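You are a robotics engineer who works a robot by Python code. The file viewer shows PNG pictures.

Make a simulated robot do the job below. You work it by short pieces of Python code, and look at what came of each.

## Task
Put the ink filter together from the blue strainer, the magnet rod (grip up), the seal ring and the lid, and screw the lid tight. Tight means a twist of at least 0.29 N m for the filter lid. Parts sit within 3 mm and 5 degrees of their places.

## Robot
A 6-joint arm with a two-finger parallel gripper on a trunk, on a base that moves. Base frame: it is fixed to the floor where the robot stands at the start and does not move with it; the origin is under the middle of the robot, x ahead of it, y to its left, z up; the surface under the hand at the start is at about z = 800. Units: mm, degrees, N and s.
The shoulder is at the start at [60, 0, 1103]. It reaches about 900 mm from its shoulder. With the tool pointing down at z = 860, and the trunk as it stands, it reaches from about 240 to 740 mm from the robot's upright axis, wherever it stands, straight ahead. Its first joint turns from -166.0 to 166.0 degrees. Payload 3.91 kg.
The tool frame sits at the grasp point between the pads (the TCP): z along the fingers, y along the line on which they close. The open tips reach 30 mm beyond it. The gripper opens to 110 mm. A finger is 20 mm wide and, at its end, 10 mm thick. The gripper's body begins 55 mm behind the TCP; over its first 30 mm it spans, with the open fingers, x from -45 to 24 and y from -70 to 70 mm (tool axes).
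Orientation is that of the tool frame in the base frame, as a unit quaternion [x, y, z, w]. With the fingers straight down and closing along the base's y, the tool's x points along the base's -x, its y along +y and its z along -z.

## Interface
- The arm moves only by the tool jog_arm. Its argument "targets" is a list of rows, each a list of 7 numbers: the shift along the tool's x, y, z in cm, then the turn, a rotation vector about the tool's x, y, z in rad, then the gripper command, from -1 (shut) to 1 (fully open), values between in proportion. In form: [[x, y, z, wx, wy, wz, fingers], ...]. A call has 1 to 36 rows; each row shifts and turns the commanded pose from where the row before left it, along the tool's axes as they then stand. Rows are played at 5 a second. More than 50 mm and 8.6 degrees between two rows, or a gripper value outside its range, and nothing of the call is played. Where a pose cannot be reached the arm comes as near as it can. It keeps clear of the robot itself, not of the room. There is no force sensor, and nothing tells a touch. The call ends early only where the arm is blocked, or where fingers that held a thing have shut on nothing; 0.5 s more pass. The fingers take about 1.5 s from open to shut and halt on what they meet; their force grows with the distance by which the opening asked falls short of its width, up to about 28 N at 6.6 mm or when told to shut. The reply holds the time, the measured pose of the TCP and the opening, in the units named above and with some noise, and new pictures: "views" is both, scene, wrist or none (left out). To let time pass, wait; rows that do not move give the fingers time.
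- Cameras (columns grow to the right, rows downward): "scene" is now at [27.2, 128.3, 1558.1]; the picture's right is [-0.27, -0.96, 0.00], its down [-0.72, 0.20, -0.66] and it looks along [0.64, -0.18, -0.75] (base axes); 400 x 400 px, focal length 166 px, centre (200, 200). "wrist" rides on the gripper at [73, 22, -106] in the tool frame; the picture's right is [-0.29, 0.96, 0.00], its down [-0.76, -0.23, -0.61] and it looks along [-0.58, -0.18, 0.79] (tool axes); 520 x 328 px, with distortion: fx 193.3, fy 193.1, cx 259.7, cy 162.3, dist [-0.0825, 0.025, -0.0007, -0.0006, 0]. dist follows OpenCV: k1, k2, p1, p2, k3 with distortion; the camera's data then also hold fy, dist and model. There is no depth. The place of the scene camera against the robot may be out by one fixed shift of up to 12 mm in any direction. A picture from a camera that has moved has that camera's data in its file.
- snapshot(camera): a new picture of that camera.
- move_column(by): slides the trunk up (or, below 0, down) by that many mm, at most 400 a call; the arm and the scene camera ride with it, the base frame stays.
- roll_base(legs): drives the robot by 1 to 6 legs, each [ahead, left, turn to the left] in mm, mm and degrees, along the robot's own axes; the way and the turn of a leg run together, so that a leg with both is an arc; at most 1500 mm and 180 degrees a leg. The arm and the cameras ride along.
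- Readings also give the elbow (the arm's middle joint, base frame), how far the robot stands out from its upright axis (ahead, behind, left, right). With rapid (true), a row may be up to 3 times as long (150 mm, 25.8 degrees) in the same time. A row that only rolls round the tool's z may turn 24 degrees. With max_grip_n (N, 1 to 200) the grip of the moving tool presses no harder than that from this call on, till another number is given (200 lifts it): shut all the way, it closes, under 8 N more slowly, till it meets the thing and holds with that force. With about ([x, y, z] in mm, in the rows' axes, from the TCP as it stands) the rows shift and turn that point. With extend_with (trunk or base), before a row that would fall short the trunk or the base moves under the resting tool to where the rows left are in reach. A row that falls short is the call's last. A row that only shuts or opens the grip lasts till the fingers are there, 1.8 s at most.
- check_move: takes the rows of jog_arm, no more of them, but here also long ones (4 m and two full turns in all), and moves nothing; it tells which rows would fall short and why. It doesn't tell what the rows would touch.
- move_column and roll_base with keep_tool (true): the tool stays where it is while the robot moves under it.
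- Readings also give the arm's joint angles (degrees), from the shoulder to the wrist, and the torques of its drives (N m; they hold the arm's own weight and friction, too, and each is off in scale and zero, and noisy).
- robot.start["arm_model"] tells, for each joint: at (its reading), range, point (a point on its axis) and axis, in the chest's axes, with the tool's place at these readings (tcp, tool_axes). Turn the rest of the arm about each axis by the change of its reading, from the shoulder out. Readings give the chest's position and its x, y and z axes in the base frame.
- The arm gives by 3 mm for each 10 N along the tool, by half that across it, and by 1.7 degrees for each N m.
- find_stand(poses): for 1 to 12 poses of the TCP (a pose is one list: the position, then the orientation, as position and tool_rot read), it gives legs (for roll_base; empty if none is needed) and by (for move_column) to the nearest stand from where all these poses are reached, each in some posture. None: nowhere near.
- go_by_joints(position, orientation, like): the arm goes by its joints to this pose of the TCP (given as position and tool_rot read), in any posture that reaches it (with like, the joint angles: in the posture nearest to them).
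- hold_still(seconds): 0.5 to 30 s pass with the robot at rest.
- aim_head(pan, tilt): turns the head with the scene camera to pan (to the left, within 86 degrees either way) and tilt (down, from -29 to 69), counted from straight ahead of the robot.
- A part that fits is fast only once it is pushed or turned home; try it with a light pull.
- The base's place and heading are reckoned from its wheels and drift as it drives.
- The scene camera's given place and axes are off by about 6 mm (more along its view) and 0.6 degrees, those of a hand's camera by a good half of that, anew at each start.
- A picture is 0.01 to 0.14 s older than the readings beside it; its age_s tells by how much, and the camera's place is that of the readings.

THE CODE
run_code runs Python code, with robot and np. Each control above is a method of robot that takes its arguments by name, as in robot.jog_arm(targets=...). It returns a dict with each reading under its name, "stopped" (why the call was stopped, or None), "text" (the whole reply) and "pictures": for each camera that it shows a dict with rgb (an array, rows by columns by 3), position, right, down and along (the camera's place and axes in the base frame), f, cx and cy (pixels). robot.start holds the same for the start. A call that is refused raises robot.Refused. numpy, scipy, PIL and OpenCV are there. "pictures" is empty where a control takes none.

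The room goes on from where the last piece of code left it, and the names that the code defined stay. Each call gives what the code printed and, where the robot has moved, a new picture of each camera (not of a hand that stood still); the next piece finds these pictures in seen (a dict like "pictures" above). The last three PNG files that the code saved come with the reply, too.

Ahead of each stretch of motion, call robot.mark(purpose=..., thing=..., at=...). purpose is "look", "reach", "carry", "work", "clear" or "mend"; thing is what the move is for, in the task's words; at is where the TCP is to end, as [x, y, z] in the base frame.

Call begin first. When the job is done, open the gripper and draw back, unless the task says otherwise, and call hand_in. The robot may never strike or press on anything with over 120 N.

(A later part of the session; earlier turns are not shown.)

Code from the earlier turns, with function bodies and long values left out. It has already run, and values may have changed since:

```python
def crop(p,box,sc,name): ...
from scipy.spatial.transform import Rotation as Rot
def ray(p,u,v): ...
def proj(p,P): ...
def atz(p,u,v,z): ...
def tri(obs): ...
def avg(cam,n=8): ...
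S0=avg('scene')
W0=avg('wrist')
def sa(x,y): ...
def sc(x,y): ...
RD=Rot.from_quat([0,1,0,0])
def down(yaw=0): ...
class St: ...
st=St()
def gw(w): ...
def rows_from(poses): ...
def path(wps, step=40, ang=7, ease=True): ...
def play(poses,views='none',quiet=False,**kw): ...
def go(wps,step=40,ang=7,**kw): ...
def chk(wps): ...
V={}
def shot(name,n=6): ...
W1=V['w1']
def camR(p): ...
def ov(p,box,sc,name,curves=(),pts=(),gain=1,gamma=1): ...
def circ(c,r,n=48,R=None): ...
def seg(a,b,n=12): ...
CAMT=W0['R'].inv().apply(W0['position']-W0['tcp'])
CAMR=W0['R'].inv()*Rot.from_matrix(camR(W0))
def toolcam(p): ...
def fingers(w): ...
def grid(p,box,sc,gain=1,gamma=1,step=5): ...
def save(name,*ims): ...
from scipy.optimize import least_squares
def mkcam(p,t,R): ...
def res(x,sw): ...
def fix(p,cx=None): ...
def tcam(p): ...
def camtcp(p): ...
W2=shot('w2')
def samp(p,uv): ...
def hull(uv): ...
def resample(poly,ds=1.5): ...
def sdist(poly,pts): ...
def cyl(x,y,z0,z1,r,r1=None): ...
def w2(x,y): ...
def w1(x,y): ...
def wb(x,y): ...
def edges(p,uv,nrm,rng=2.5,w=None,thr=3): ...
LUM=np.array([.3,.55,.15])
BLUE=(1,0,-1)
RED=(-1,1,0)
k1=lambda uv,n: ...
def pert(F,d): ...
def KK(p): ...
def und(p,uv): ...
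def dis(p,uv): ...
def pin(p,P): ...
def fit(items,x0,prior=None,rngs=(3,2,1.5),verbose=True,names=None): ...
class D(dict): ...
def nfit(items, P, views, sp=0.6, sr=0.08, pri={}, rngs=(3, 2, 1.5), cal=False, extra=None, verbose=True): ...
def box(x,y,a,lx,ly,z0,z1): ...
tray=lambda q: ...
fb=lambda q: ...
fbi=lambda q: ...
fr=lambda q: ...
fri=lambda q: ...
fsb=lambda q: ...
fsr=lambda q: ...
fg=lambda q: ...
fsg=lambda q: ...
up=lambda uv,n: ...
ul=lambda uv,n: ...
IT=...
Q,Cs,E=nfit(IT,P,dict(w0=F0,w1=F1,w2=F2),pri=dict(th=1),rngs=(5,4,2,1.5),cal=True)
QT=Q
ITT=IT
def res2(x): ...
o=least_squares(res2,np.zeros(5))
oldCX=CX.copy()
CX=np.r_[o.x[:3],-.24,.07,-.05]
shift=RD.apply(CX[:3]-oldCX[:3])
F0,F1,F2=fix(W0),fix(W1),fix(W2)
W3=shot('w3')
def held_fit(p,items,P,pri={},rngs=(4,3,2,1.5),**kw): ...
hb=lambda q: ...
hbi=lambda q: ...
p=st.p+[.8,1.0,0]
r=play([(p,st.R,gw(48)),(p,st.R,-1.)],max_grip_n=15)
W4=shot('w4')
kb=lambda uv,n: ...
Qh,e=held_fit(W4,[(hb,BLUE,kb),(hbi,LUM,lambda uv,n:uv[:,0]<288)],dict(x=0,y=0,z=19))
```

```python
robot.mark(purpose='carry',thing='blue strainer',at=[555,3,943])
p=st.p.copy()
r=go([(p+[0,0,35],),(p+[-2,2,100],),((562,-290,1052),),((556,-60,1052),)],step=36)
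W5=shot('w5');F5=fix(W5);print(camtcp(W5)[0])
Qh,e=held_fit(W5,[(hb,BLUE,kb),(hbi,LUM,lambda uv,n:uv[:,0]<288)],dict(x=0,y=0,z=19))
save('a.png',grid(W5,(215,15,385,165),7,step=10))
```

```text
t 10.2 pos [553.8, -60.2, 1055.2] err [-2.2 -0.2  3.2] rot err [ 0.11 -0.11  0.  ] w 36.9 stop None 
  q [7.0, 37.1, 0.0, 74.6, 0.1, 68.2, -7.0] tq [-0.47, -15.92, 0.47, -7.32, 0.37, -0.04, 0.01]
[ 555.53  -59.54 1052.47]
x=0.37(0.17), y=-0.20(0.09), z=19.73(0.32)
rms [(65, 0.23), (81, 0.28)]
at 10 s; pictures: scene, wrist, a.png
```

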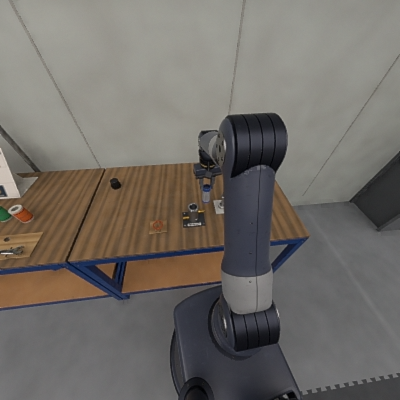

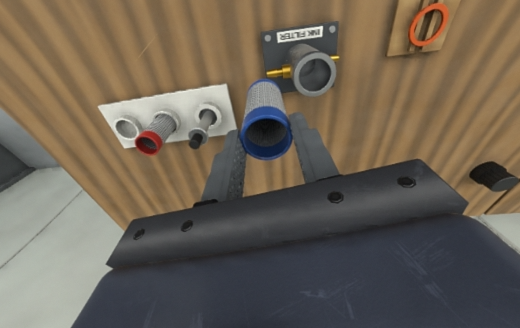

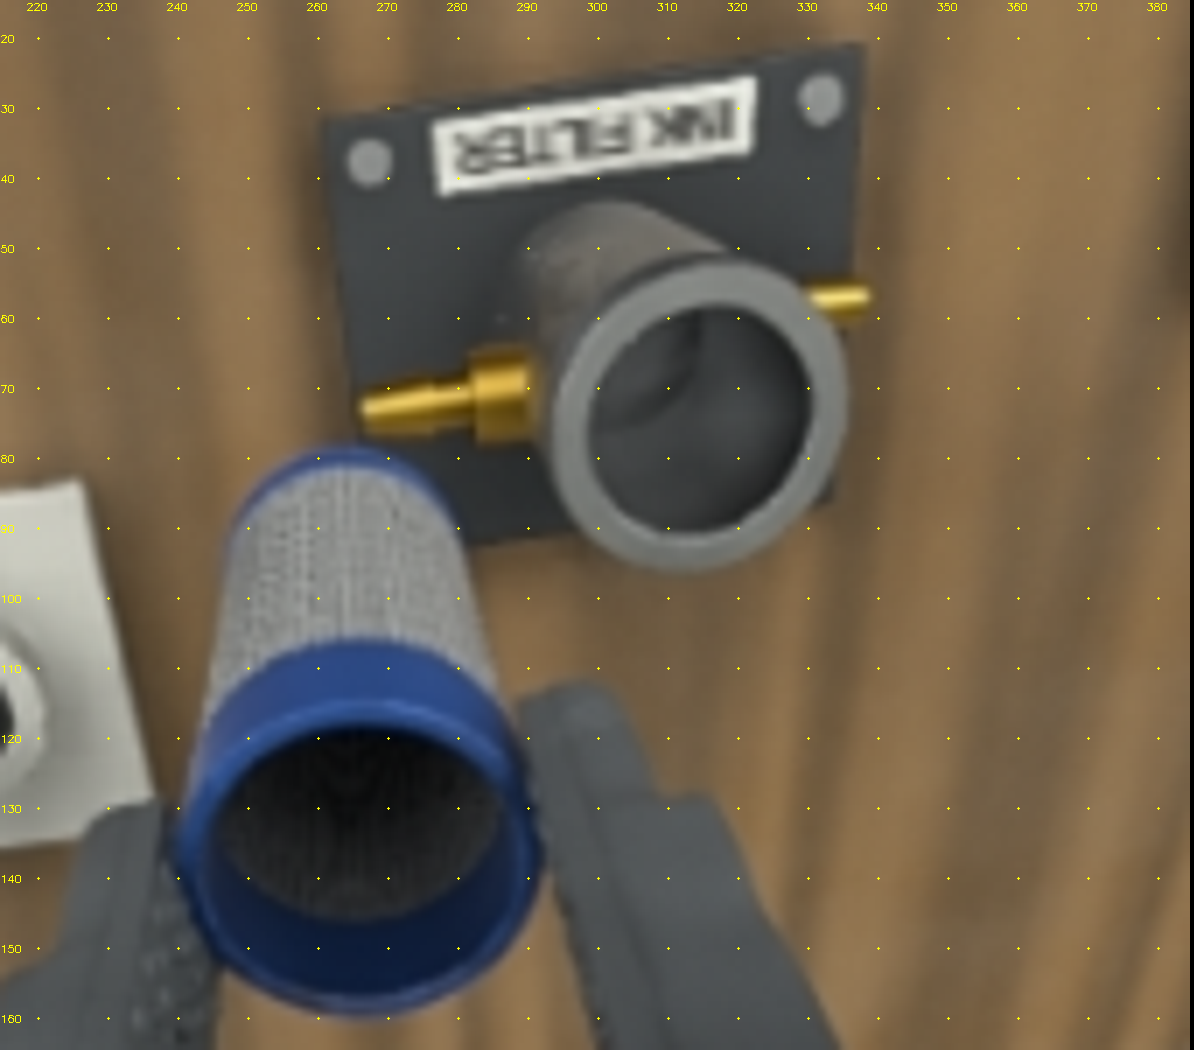

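```python
print(tri([(F5,314.5,74.3),(F0,417.6,129.2)]),tri([(F5,267.3,37.5),(F0,375.6,97.6)]),tri([(F5,332,28.7),(F0,416.2,93.1)]))
print(tri([(F5,428.5,24.5),(F0,477.5,91.7)]))
hi=lambda q:circ((q.hx,q.hy,q.hz),q.hi,64);ho=lambda q:circ((q.hx,q.hy,q.hz),q.ho,64)
def screw(i,j):
    def f(q):
        c=Rot.from_euler('z',q.pa,degrees=True).apply([i*q.sa,j*q.sb,0]);return cyl(q.hx+c[0],q.hy+c[1],q.pz,q.pz+1.5,q.scr)
    return f
label=lambda q:box(q.lx,q.ly,q.pa,q.ll,q.lw,q.pz,q.pz+.3)
P=dict(hx=555.5,hy=3,hz=909,hi=21,ho=27,pa=-9,sa=40,sb=50,pz=808,scr=5,lx=516.5,ly=10,ll=16,lw=70,tx=585.3,ty=-262,ta=-9.1,tl=99.4,tw=259.7,tz=804.3,th=3,gx=599,gy=-178.5,gz=917,gh=21.6,gr=7.82)
ITH=[(v,hi,LUM,None) for v in('w0','w5')]+[('w5',ho,(0,0,-1),None)]+[(v,screw(-1,j),-LUM,None) for v in('w0','w5') for j in(1,-1)]+[('w1',screw(1,-1),-LUM,None)]+[(v,label,-LUM,None) for v in('w0','w5')]
ITH+=ITT[:3]+[('w5',tray,(0,0,-1),lambda uv,n:(uv[:,1]<127)|(uv[:,0]<132)|((uv[:,0]>167)&(uv[:,0]<186)))]+[(v,fg,LUM,None) for v in('w0','w1','w2','w5')]
VW=dict(w0=F0,w1=F1,w2=F2,w5=F5)
QH,Cs,E=nfit(ITH,P,VW,pri=dict(th=1),rngs=(3,2,1.5),cal=True)
ov(Cs['w5'],(90,10,350,160),5,'a.png',[f(QH) for f in(hi,ho)],E['w5'])
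hbb=lambda q:circ((q.x,q.y,q.z),18.9,64)
Qb,e=held_fit(W5,[(hbb,None,lambda uv,n:n[:,1]<-.3)],dict(x=0.4,y=0,z=115),pri=dict(z=(115.5,.5)),rngs=(1.5,1.2,1))
ov(tcam(W5),(230,65,305,165),9,'b.png',[hbb(Qb),hb(Qh)],e)
```

```text
(array([556.53,   5.39, 907.18]), [0.3, 0.3]) (array([510.35, -37.33, 804.27]), [0.1, 0.1]) (array([526.21,  61.83, 804.44]), [0.3, 0.3])
(array([558.59, 200.29, 815.82]), [0.3, 0.3])
hx=557.81(0.91), hy=4.20(0.72), hz=907.03(0.96), hi=19.36(0.12), ho=25.85(0.14), pa=-9.21(0.22), sa=40.05(0.24), sb=49.75(0.24), pz=805.68(1.11), scr=4.60(0.13), lx=519.53(0.94), ly=10.42(0.77), ll=14.43(0.21), lw=70.17(0.51), tx=585.22(0.75), ty=-263.19(0.64), ta=-9.20(0.15), tl=99.20(0.35), tw=259.10(0.72), tz=804.50(0.96), th=2.88(0.72), gx=599.23(0.62), gy=-179.18(0.57), gz=916.62(0.66), gh=21.64(0.21), gr=7.82(0.05), w0_x=0.10(0.52), w0_y=0.26(0.52), w0_z=-0.07(0.52), w0_a=0.06(0.06), w0_b=0.01(0.06), w0_c=-0.03(0.06), w1_x=-0.33(0.43), w1_y=0.01(0.44), w1_z=-0.27(0.41), w1_a=-0.07(0.06), w1_b=0.02(0.06), w1_c=0.03(0.06), w2_x=0.54(0.44), w2_y=-0.24(0.45), w2_z=0.06(0.43), w2_a=0.03(0.07), w2_b=-0.00(0.06), w2_c=0.01(0.05), w5_x=-0.31(0.53), w5_y=-0.03(0.53), w5_z=0.28(0.51), w5_a=-0.03(0.07), w5_b=-0.02(0.07), w5_c=-0.02(0.06), cal_a=0.11(0.09), cal_b=0.01(0.10), cal_c=0.12(0.14)
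rms [(40, 0.28), (71, 0.19), (94, 0.24), (10, 0.2), (9, 0.25), (16, 0.21), (15, 0.13), (18, 0.26), (52, 0.21), (80, 0.16), (127, 0.24), (249, 0.17), (331, 0.15), (180, 0.21), (18, 0.21), (51, 0.14), (96, 0.16), (32, 0.28)]
x=0.08(0.23), y=-0.36(0.29), z=115.54(0.50)
rms [(27, 0.4)]
at 10 s; pictures: a.png, b.png
```

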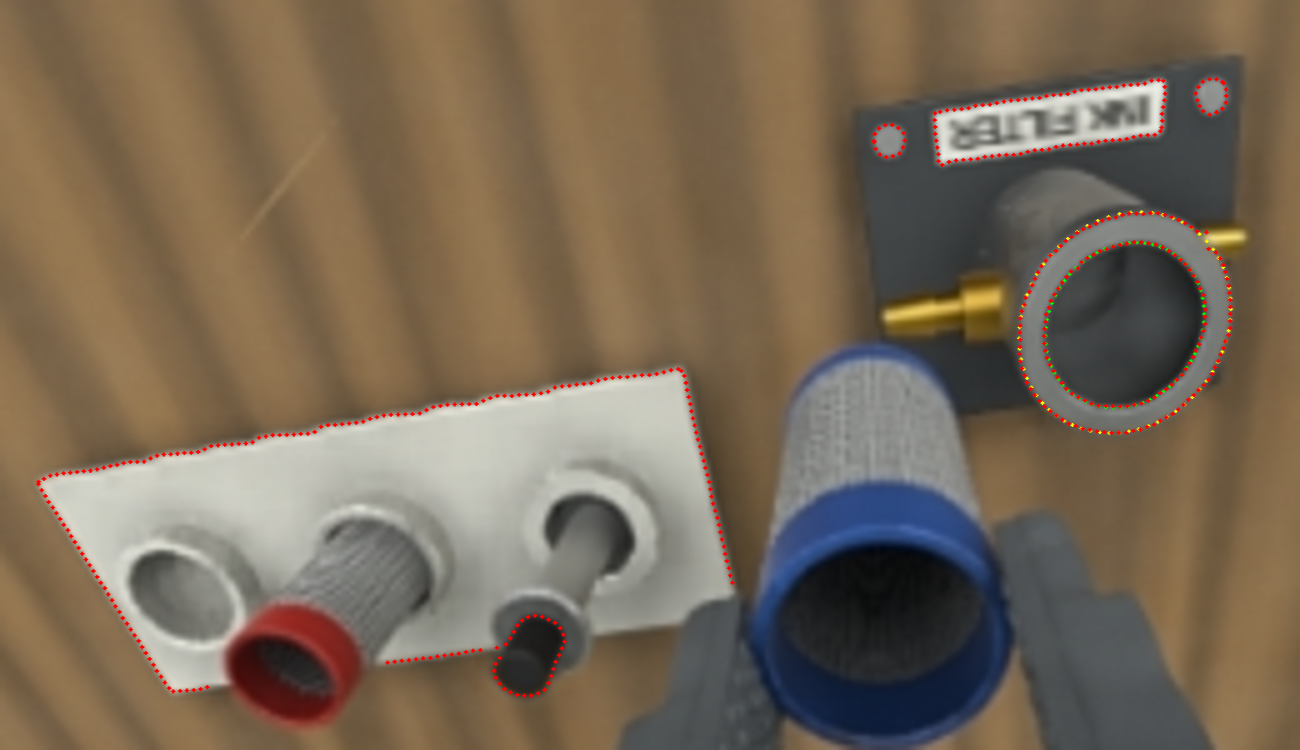

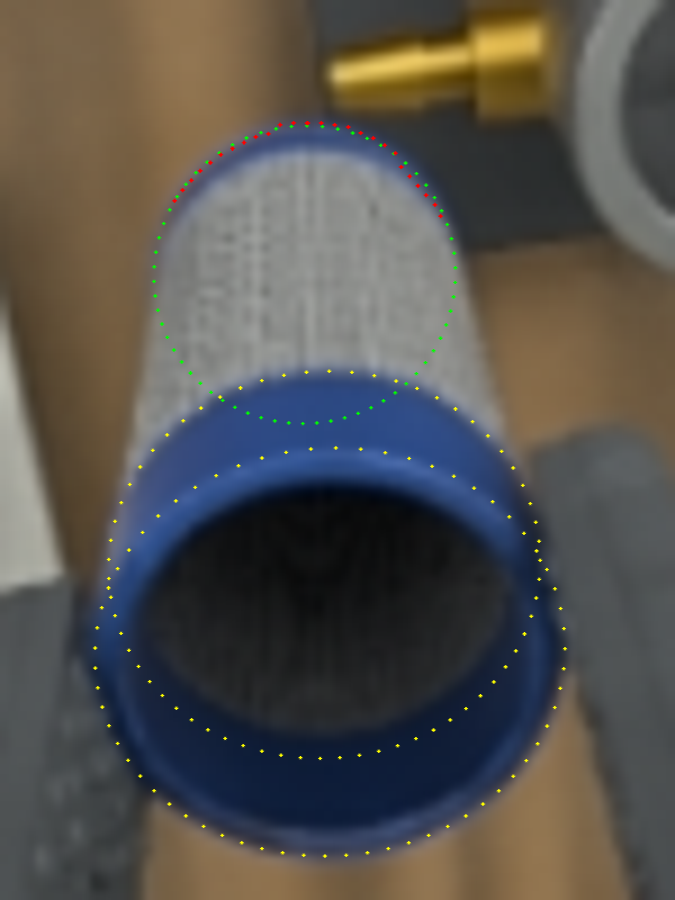

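```python
r=go([((557.8,-5,1042),),((558.2,4.4,1027.5),)],step=25)
W6=shot('w6');F6=fix(W6);print(camtcp(W6)[0])
ov(F6,(200,10,330,130),8,'a.png',[f(QH) for f in(hi,ho,screw(-1,1),screw(-1,-1),screw(1,1),screw(1,-1))])
save('b.png',grid(W6,(230,55,300,125),14))
```

```text
t 11.5 pos [555.5, 5.1, 1027.8] err [-2.7  0.7  0.3] rot err [ 0.11 -0.11  0.  ] w 36.9 stop None 
  q [-0.5, 38.8, 0.0, 76.8, 0.1, 64.3, 0.5] tq [-1.32, -17.03, 0.47, -6.28, 0.28, -0.08, 0.04]
[ 556.16    5.68 1026.53]
at 11 s; pictures: scene, wrist, a.png, b.png
```

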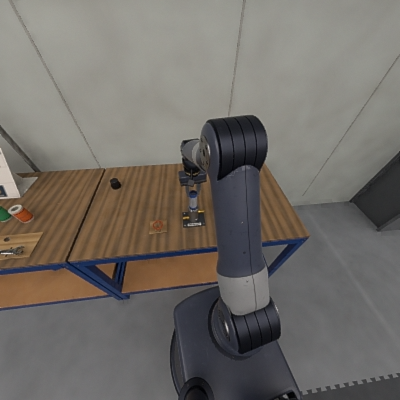

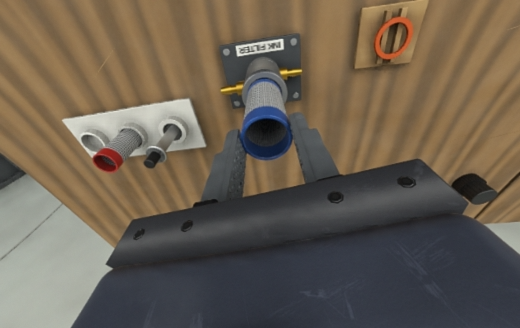

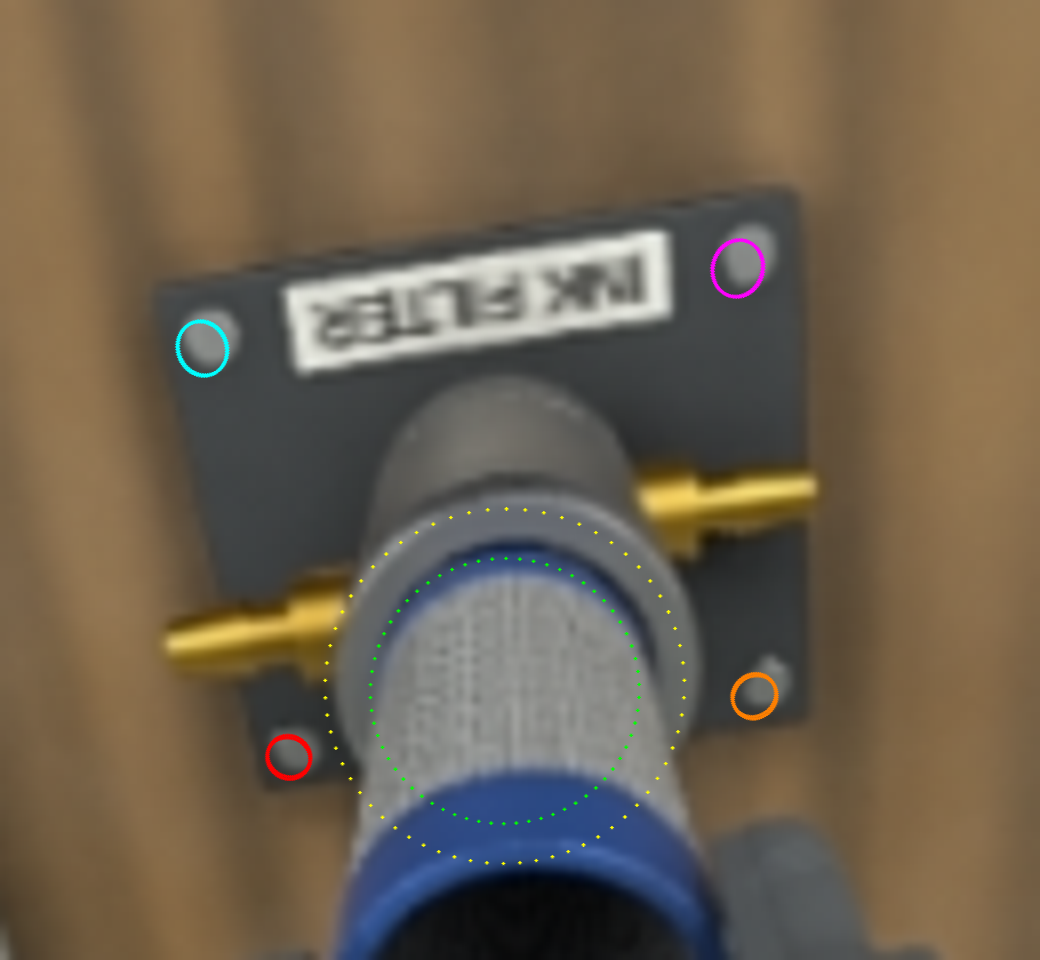

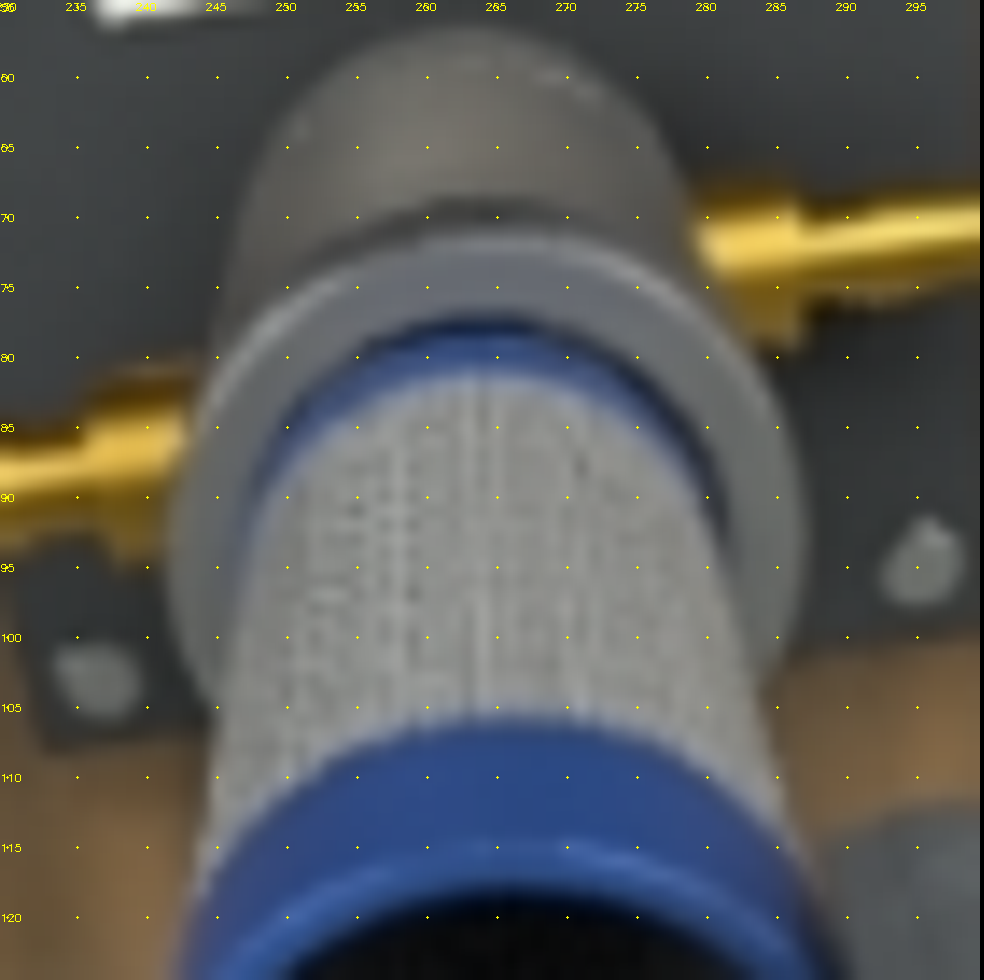

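```python
BR=np.array([-.85,.45,1.4]);BC=np.array([-.2,.7,.15])
def fix2(p,usecmd=True):
    c,Rt=camtcp(p)
    t=(.4*p['cmd'][0]+.3*(p['tcp']-BR)+.3*(c-BC)) if usecmd else .5*(p['tcp']-BR+c-BC)
    Rt=Rot.concatenate([Rt,p['R']]).mean()
    return mkcam(p,t+Rt.apply(CAMT+CX[:3]),Rt*Rot.from_rotvec(np.radians(CX[3:6]))*CAMR)
def toolof(C,Q=None):
    cc=np.array([Q.get('cal_'+k,0) for k in 'abc']) if Q else np.zeros(3)
    Rt=Rot.from_matrix(camR(C))*(Rot.from_rotvec(np.radians(CX[3:6]+cc))*CAMR).inv()
    return C['position']-Rt.apply(CAMT+CX[:3]),Rt
def t2w(C,P):
    t,R=toolof(C);return t+R.apply(P)
VW={k:fix2(V[k]) for k in('w0','w1','w2','w3','w4','w5','w6')}
sb=lambda q:circ((q.bx,q.by,q.sz),q.sr,64)
kt3=lambda uv,n:(uv[:,1]<72)|((uv[:,0]<238)&(uv[:,1]<125))|((uv[:,0]>416)&(uv[:,1]>108))
IT6=[('w6',hi,LUM,lambda uv,n:(n[:,1]<-.1)&(uv[:,0]>252)),('w6',ho,(0,0,-1),lambda uv,n:(uv[:,1]<101)&~((uv[:,0]<246)&(uv[:,1]<94))&~((uv[:,0]>278)&(uv[:,1]<81))),('w6',label,-LUM,None)]+[('w6',screw(i,j),-LUM,None) for i in(1,-1) for j in(1,-1)]
IT6+=[('w6',fg,LUM,None),('w6',tray,(0,0,-1),lambda uv,n:(uv[:,1]<146)|(uv[:,0]>170)|((uv[:,0]>126)&(uv[:,0]<141))),('w6',fr,RED,None),('w5',fr,RED,None)]
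IT6+=[(v,tray,(0,0,-1),kt3) for v in('w3','w4')]+[(v,fr,RED,None) for v in('w3','w4')]+[('w3',fb,BLUE,None),('w3',fbi,LUM,None),('w3',fsb,LUM,up)]
ALL=ITH+IT6+[i for i in ITT[3:] if i[1] is not fg]
P={k:v for k,v in {**QT,**QH}.items() if '_' not in k}
Q6,Cs,E=nfit(ALL,P,VW,sp=.7,sr=.08,pri=dict(th=1),rngs=(3,2,1.5),cal=True)
ov(Cs['w6'],(50,10,330,180),5,'a.png',[f(Q6) for f in(hi,ho)],E['w6'])
for v in VW: t,R=toolof(Cs[v]);print(v,t,t-V[v]['cmd'][0],np.degrees((R*RD.inv()).as_rotvec()))
print('bottom',t2w(Cs['w6'],[Qb.x,Qb.y,Qb.z]),'top',t2w(Cs['w6'],[Qh.x,Qh.y,Qh.z]),'bore',Q6.hx,Q6.hy,Q6.hz)
print('at pick: bottom',t2w(Cs['w4'],[Qb.x,Qb.y,Qb.z]),'top',t2w(Cs['w4'],[Qh.x,Qh.y,Qh.z]),Q6.bx,Q6.by,Q6.bz,Q6.tz)
```

```text
tx=585.15(0.46), ty=-263.56(0.42), ta=-9.12(0.11), tl=99.14(0.26), tw=259.04(0.54), tz=804.05(0.67), th=2.94(0.57), bx=572.10(0.43), by=-347.18(0.41), bz=899.64(0.48), ch=16.01(0.15), cr=18.82(0.05), ci=16.35(0.05), rx=585.55(0.40), ry=-263.46(0.38), sz=820.00(0.86), sr=20.70(0.12), gx=599.25(0.43), gy=-179.52(0.42), gz=916.04(0.47), gh=21.67(0.20), gr=7.81(0.05), sgz=820.42(0.70), sgr=17.26(0.15), hx=557.67(0.63), hy=4.34(0.51), hz=905.81(0.67), hi=19.54(0.10), ho=26.04(0.10), pa=-9.09(0.16), sa=40.13(0.17), sb=50.02(0.17), pz=804.76(0.75), scr=4.62(0.10), lx=519.26(0.64), ly=10.49(0.55), ll=14.35(0.15), lw=70.43(0.38), w0_x=0.07(0.54), w0_y=0.32(0.55), w0_z=-0.08(0.53), w0_a=0.04(0.06), w0_b=-0.02(0.06), w0_c=0.02(0.05), w1_x=0.36(0.38), w1_y=-0.01(0.37), w1_z=-0.22(0.35), w1_a=-0.02(0.05), w1_b=-0.01(0.05), w1_c=0.05(0.05), w2_x=0.36(0.35), w2_y=0.22(0.34), w2_z=-0.21(0.32), w2_a=0.05(0.04), w2_b=0.04(0.05), w2_c=0.05(0.04), w3_x=-0.29(0.36), w3_y=0.07(0.34), w3_z=-0.29(0.33), w3_a=-0.03(0.04), w3_b=0.02(0.05), w3_c=0.01(0.04), w4_x=0.02(0.37), w4_y=-0.52(0.35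), w4_z=0.06(0.34), w4_a=-0.00(0.05), w4_b=0.01(0.05), w4_c=-0.05(0.04), w5_x=-0.81(0.46), w5_y=0.40(0.46), w5_z=0.31(0.41), w5_a=-0.01(0.06), w5_b=-0.02(0.06), w5_c=-0.04(0.04), w6_x=0.30(0.52), w6_y=-0.47(0.51), w6_z=0.42(0.43), w6_a=-0.03(0.06), w6_b=-0.00(0.06), w6_c=-0.04(0.04), cal_a=0.10(0.05), cal_b=0.10(0.06), cal_c=0.14(0.11)
rms [(41, 0.32), (72, 0.19), (94, 0.24), (10, 0.19), (9, 0.23), (16, 0.22), (15, 0.19), (18, 0.29), (52, 0.21), (80, 0.16), (127, 0.25), (249, 0.17), (329, 0.15), (179, 0.21), (19, 0.2), (51, 0.15), (96, 0.18), (31, 0.17), (26, 0.36), (44, 0.26), (82, 0.13), (13, 0.29), (12, 0.37), (16, 0.15), (15, 0.19), (37, 0.19), (191, 0.24), (62, 0.25), (58, 0.24), (313, 0.16), (314, 0.15), (130, 0.21), (130, 0.2), (113, 0.28), (89, 0.36), (39, 0.14), (35, 0.19), (70, 0.26), (104, 0.25), (50, 0.47), (81, 0.31), (35, 0.28), (117, 0.19), (43, 0.23), (90, 0.39), (23, 0.78), (27, 0.24), (37, 0.13), (29, 0.17), (40, 0.12), (15, 0.2), (29, 0.11), (40, 0.12)]
w0 [ 353.81 -282.68 1158.77] [ 0.21 -0.28 -0.63] [-0.06  0.19 -0.23]
w1 [ 545.96 -335.43 1010.51] [ 0.96 -0.43  0.51] [ 0.03  0.24 -0.25]
w2 [ 578.5 -347.   941.5] [ 0.5  1.  -0.5] [ 0.04  0.32 -0.26]
w3 [ 571.07 -348.2   918.4 ] [-0.63 -0.6  -0.6 ] [-0.04 -0.09 -0.22]
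w4 [ 572.56 -347.71  919.01] [ 0.06 -1.11  0.01] [ 0.02  0.08 -0.24]
w5 [ 554.52  -60.29 1052.89] [-1.48 -0.29  0.89] [-0.01  0.11 -0.27]
w6 [ 557.17    3.73 1027.17] [-1.03 -0.67 -0.33] [-0.    0.1  -0.27]
bottom [556.89   3.37 911.64] top [ 556.77    3.53 1007.45] bore 557.668362275405 4.342298859297892 905.8061149067383
at pick: bottom [ 572.32 -348.04  803.47] top [ 572.16 -347.9   899.28] 572.099523635493 -347.1819173783012 899.6355149774932 804.0539570116902
at 11 s; pictures: a.png
```

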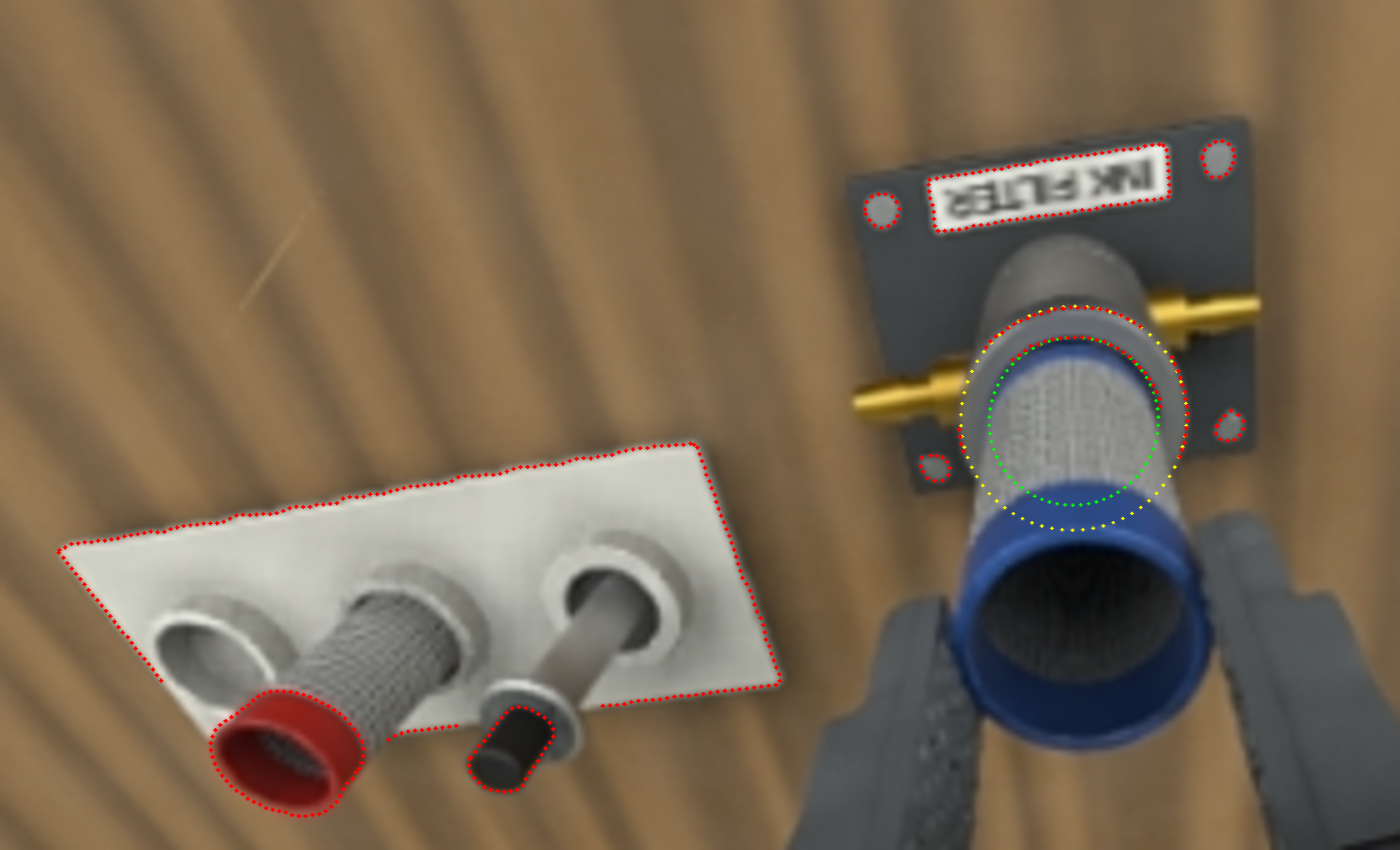

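```python
WM=D({k:v for k,v in Q6.items() if '_' not in k});CAL=np.array([Q6['cal_'+k] for k in 'abc'])
def fix3(p,usecmd=True):
    F=fix2(p,usecmd);Rt=toolof(F)[1];return pert(F,np.r_[0,0,0,Rt.apply(CAL)])
def locate(name,items,sp=1.,sr=.08,rngs=(3,2,1.5),usecmd=True,F=None):
    Q,Cs,E=nfit([('c',(lambda q,f=f:f(WM)),w,k) for f,w,k in items],{},dict(c=fix3(V[name],usecmd) if F is None else F),sp=sp,sr=sr,rngs=rngs)
    return Cs['c'],E['c']
PL=[(label,-LUM,None)]+[(screw(i,j),-LUM,None) for i in(-1,1) for j in(1,-1)]
r=go([(st.p+[.6,.8,-4.3],)])
W7=shot('w7')
C,e=locate('w7',[i[1:] for i in IT6 if i[0]=='w6'])
print('bottom',t2w(C,[Qb.x,Qb.y,Qb.z]),'top',t2w(C,[Qh.x,Qh.y,Qh.z]),'bore',WM.hx,WM.hy,WM.hz)
save('b.png',grid(W7,(230,55,300,125),14))
```

```text
t 12.0 pos [557.4, 5.6, 1024.7] err [-1.4  0.4  1.5] rot err [ 0.11 -0.11  0.  ] w 36.9 stop None 
  q [-0.6, 39.3, 0.0, 76.7, 0.1, 63.9, 0.5] tq [-1.3, -16.76, 0.54, -6.5, 0.23, -0.04, -0.01]
c_x=-0.46(0.26), c_y=-0.36(0.24), c_z=0.21(0.28), c_a=0.06(0.04), c_b=0.06(0.05), c_c=-0.05(0.03)
rms [(25, 0.57), (44, 0.31), (83, 0.13), (13, 0.16), (12, 0.29), (16, 0.16), (15, 0.21), (37, 0.2), (191, 0.28), (63, 0.22)]
bottom [557.25   4.28 907.46] top [ 557.21    4.38 1003.28] bore 557.668362275405 4.342298859297892 905.8061149067383
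at 12 s; pictures: scene, wrist, b.png
```

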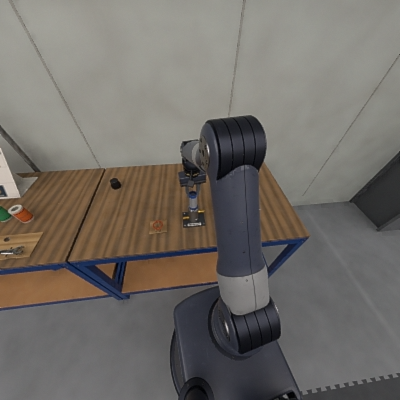

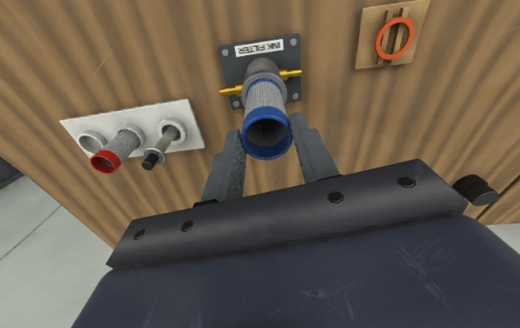

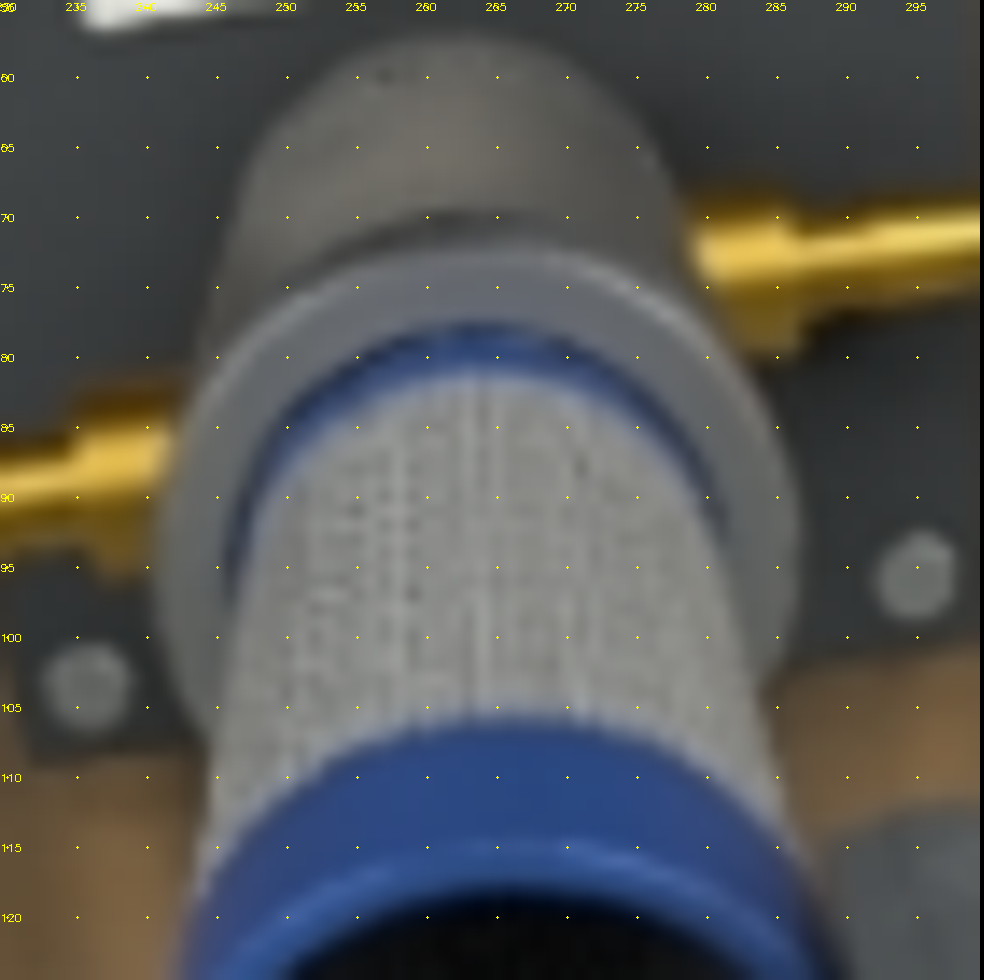

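```python
r=go([(st.p+[.25,0,-7.5],)],step=4)
W8=shot('w8')
C,e=locate('w8',[i[1:] for i in IT6 if i[0]=='w6'][1:])
Qh2,e=held_fit(W8,[(hb,BLUE,kb),(hbi,LUM,lambda uv,n:uv[:,0]<288)],dict(x=0,y=0,z=19))
print('bottom',t2w(C,[Qb.x,Qb.y,Qb.z]),'top',t2w(C,[Qh2.x,Qh2.y,Qh2.z]),'bore',WM.hx,WM.hy,WM.hz)
save('b.png',grid(W8,(230,55,300,125),12))
# floor of the bore, as seen in w5
ov(Cs['w5'],(280,38,345,102),14,'a.png',[circ((WM.hx,WM.hy,z),19.6) for z in(810,820,830)],gain=2)
```

```text
t 13.0 pos [558.6, 5.0, 1017.2] err [-0.45 -0.2   1.5 ] rot err [ 0.11 -0.11  0.  ] w 36.9 stop None 
  q [-0.5, 39.9, 0.0, 77.0, 0.1, 62.9, 0.5] tq [-0.58, -16.52, 0.9, -6.52, 0.35, -0.1, -0.01]
c_x=-0.42(0.26), c_y=0.27(0.24), c_z=0.28(0.28), c_a=0.02(0.05), c_b=-0.01(0.05), c_c=-0.02(0.02)
rms [(45, 0.25), (84, 0.13), (13, 0.24), (13, 0.29), (16, 0.13), (16, 0.19), (38, 0.16), (191, 0.26), (65, 0.28)]
x=0.39(0.17), y=-0.21(0.09), z=19.64(0.32)
rms [(65, 0.21), (82, 0.31)]
bottom [558.08   4.38 900.33] top [557.86   4.55 996.23] bore 557.668362275405 4.342298859297892 905.8061149067383
at 13 s; pictures: scene, wrist, b.png, a.png
```

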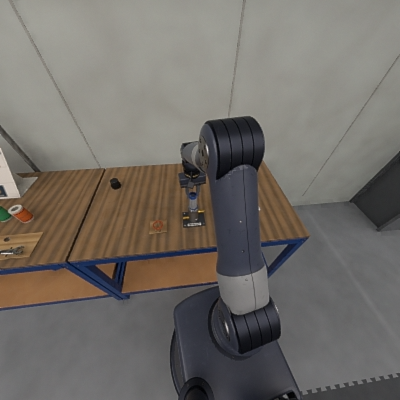

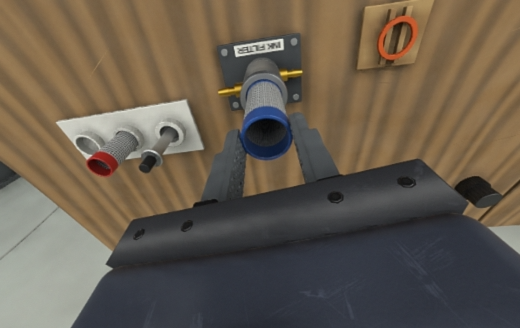

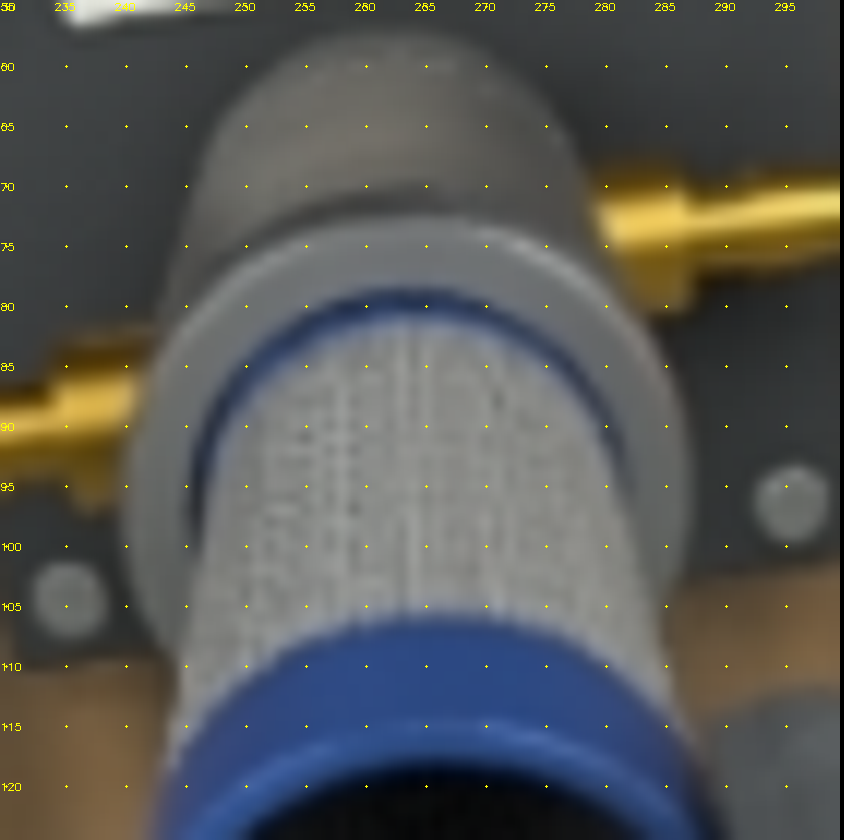

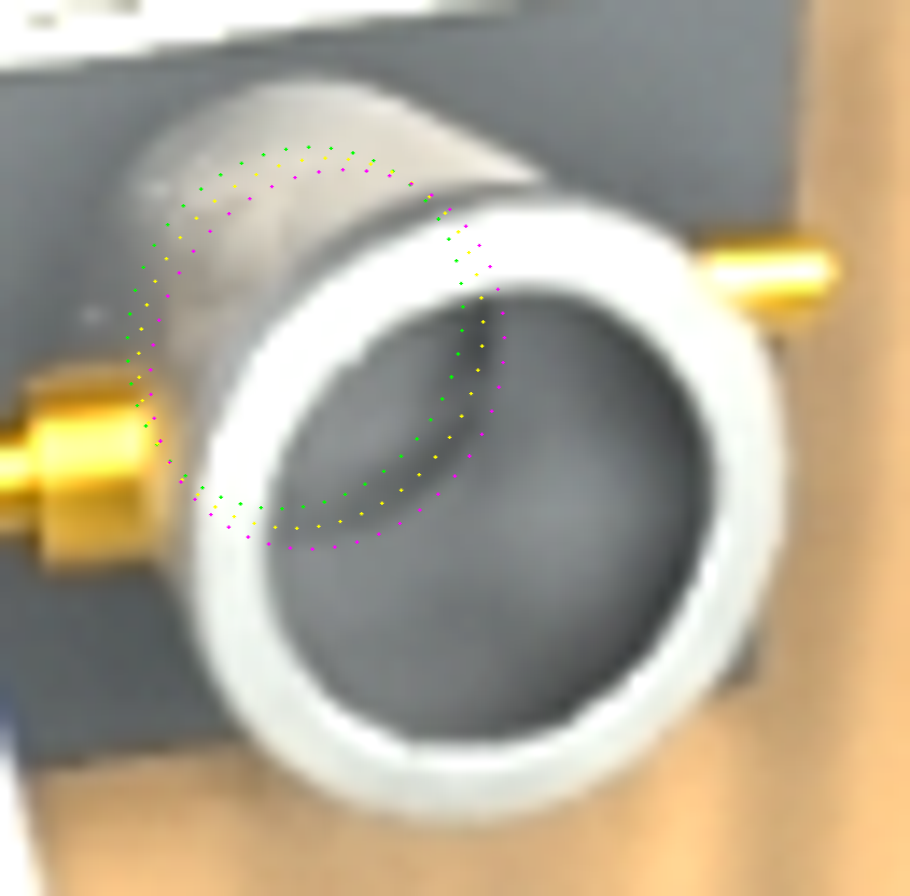

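```python
p=st.p+[-.3,0,0]
ps=path([((p[0],p[1],946),)],step=14)+[(np.array([p[0],p[1],z]),st.R,-1.) for z in(942.5,939.8)]
r=play(ps)
W9=shot('w9')
Qh2,e=held_fit(W9,[(hb,BLUE,kb),(hbi,LUM,lambda uv,n:uv[:,0]<288)],dict(x=0,y=0,z=19))
C,e=locate('w9',PL[:3]+[(fg,LUM,None),(fr,RED,None)])
print('tcp',toolof(C)[0],'top',t2w(C,[Qh2.x,Qh2.y,Qh2.z]),'bore',WM.hx,WM.hy,WM.hz)
ov(C,(180,50,350,190),7,'a.png',[ho(WM)],e)
```

```text
t 14.8 pos [558.9, 5.1, 942.9] err [ 0.15 -0.1   3.1 ] rot err [ 0.11 -0.11  0.  ] w 36.9 stop None 
  q [-0.4, 47.0, 0.0, 79.9, 0.2, 53.0, 0.4] tq [-0.2, -16.55, 0.6, -5.23, 0.1, -0.02, -0.05]
x=0.38(0.18), y=-0.24(0.09), z=19.65(0.32)
rms [(65, 0.25), (82, 0.25)]
c_x=-0.38(0.28), c_y=-0.24(0.26), c_z=0.65(0.26), c_a=0.03(0.06), c_b=0.02(0.07), c_c=0.00(0.03)
rms [(108, 0.15), (21, 0.15), (20, 0.11), (54, 0.14), (85, 0.25)]
tcp [557.85   4.14 941.35] top [557.44   3.91 921.71] bore 557.668362275405 4.342298859297892 905.8061149067383
at 15 s; pictures: scene, wrist, a.png
```

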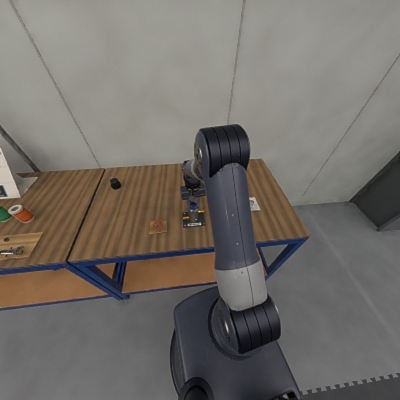

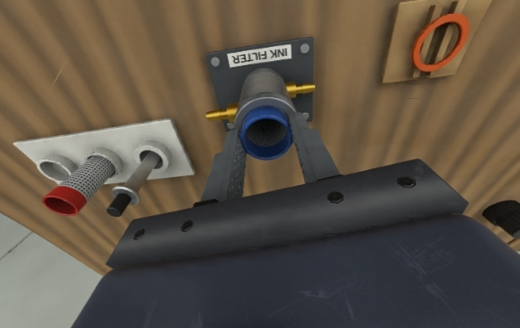

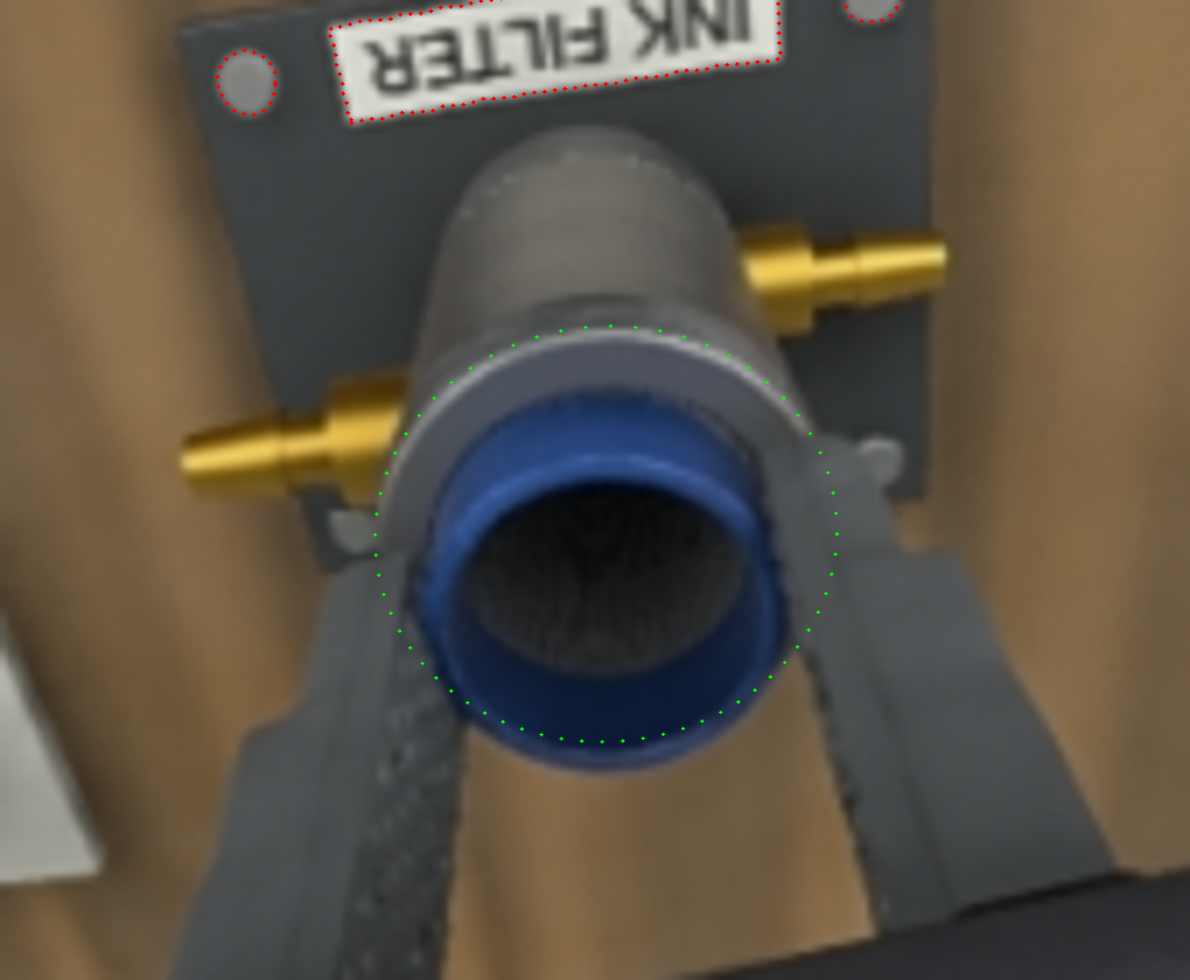

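```python
C9=C
robot.mark(purpose='clear',thing='blue strainer',at=[558,4,968])
p=st.p.copy()
r=play([(p+[0,0,1],st.R,gw(52)),(p+[0,0,1],st.R,gw(52)),(p+[0,0,3],st.R,gw(52)),(p+[0,0,14],st.R,gw(52)),(p+[0,-1,28],st.R,gw(52))])
W10=shot('w10')
robot.mark(purpose='reach',thing='magnet rod',at=[599.5,-179.5,930])
r=go([((575,-60,975),None,gw(48)),((598,-172,966),None,gw(38)),((599.8,-179.3,948),),((599.8,-179.3,930),)],step=30)
W11=shot('w11')
hg=lambda q:cyl(q.x,q.y,q.z,q.z+21.7,7.81)
Qg,e=held_fit(W11,[(hg,LUM,None)],dict(x=0,y=0,z=14))
ov(tcam(W11),(195,60,345,190),7,'a.png',[hg(Qg)],e)
C,e=locate('w11',[(fg,LUM,None),(fr,RED,None),(fsg,LUM,up),(label,-LUM,None),(screw(-1,-1),-LUM,None),(screw(1,-1),-LUM,None)]);print(toolof(C)[0]);C11=C
```

```text
t 16.4 pos [558.0, 3.5, 969.5] err [-0.75 -0.7   1.7 ] rot err [ 0.11 -0.11  0.  ] w 52.2 stop None 
  q [-0.3, 44.2, 0.0, 79.3, 0.2, 56.4, 0.2] tq [-0.75, -16.6, 0.8, -6.12, 0.23, 0.04, 0.02]
t 18.8 pos [601.1, -178.7, 930.2] err [1.3 0.6 0.2] rot err [-0.23 -0.11  0.  ] w 38.7 stop None 
  q [18.5, 57.0, 0.0, 62.3, -0.1, 60.5, -18.4] tq [-0.36, -20.82, 0.23, -6.14, 0.27, -0.11, 0.05]
x=0.86(0.46), y=1.79(0.12), z=12.47(0.79)
rms [(62, 0.15)]
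c_x=-0.27(0.21), c_y=-1.17(0.18), c_z=0.09(0.14), c_a=0.03(0.05), c_b=-0.01(0.07), c_c=-0.04(0.05)
rms [(62, 0.18), (108, 0.19), (32, 0.22), (0, 0), (0, 0), (23, 0.24)]
[ 599.8  -181.14  929.07]
at 19 s; pictures: scene, wrist, a.png
```

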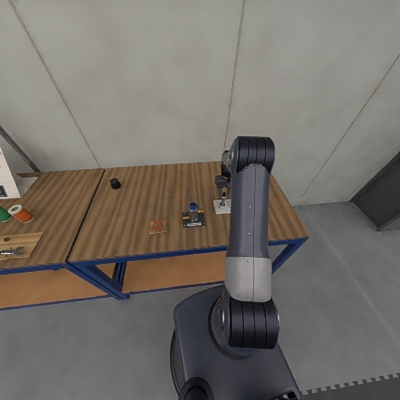

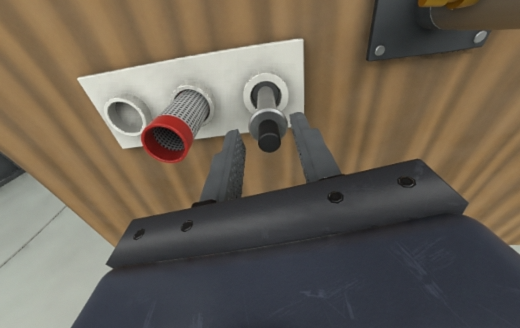

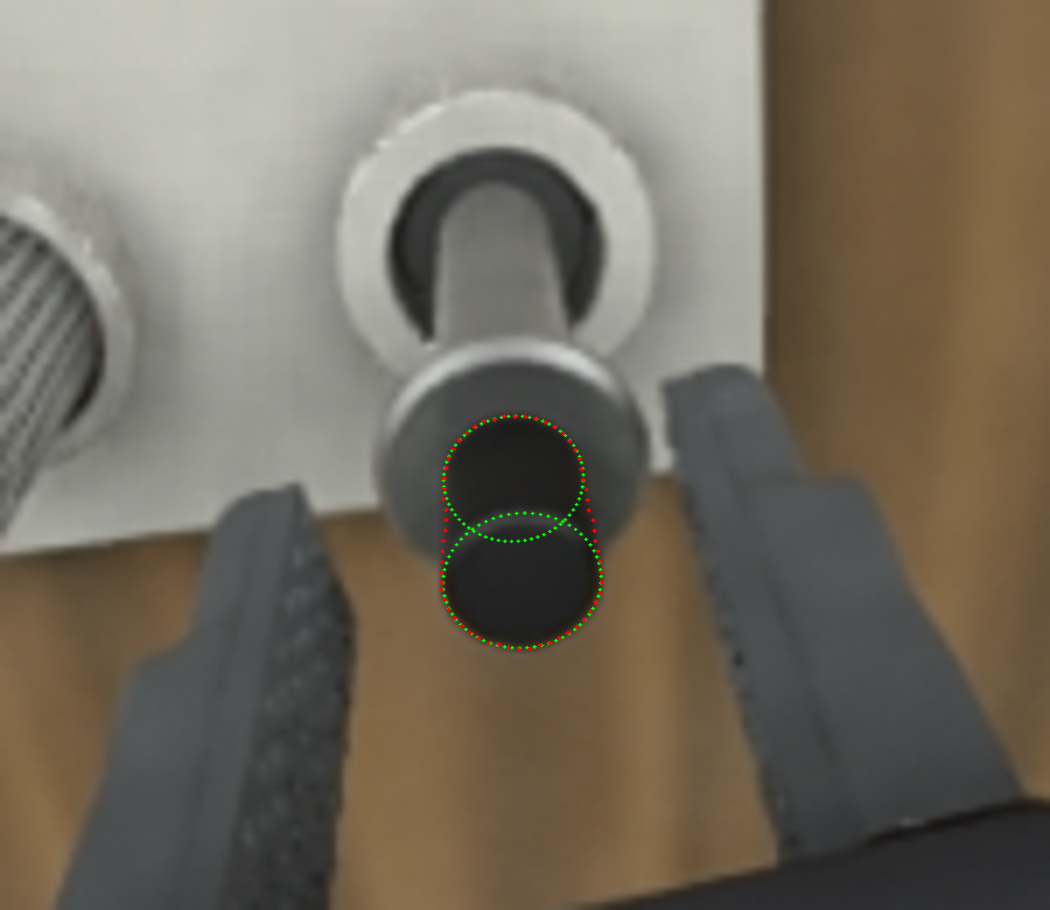

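```python
p=st.p+[-.4,1.5,1.0]
r=play([(p,st.R,gw(30)),(p,st.R,-1.)],max_grip_n=15)
W12=shot('w12')
kg=lambda uv,n:np.abs(n@np.array([.96,-.26]))<.85
Qg,e=held_fit(W12,[(hg,LUM,kg)],dict(x=0,y=0,z=14))
C,e2=locate('w12',[(fr,RED,None),(fsg,LUM,up),(screw(1,1),-LUM,None),(screw(1,-1),-LUM,None),(tray,(0,0,-1),lambda uv,n:(uv[:,1]<108)|(uv[:,0]<138))]);print(toolof(C)[0],t2w(C,[Qg.x,Qg.y,Qg.z]));C12=C
ov(tcam(W12),(195,60,345,190),7,'a.png',[hg(Qg)],e)
```

```text
t 20.3 pos [600.0, -178.2, 931.2] err [ 0.6 -0.4  0.2] rot err [-0.23 -0.    0.  ] w 15.5 stop None 
  q [18.3, 56.8, 0.0, 62.4, -0.2, 60.7, -18.2] tq [-0.38, -19.39, 0.71, -5.6, 0.28, -0.08, -0.04]
x=-0.19(0.61), y=-0.30(0.24), z=14.57(1.05)
rms [(28, 0.21)]
c_x=-0.92(0.19), c_y=-0.67(0.16), c_z=0.37(0.10), c_a=0.04(0.03), c_b=-0.03(0.05), c_c=-0.07(0.02)
rms [(107, 0.19), (30, 0.2), (26, 0.29), (23, 0.33), (281, 0.14)]
[ 599.08 -179.27  930.59] [ 599.22 -179.64  916.02]
at 20 s; pictures: scene, wrist, a.png
```

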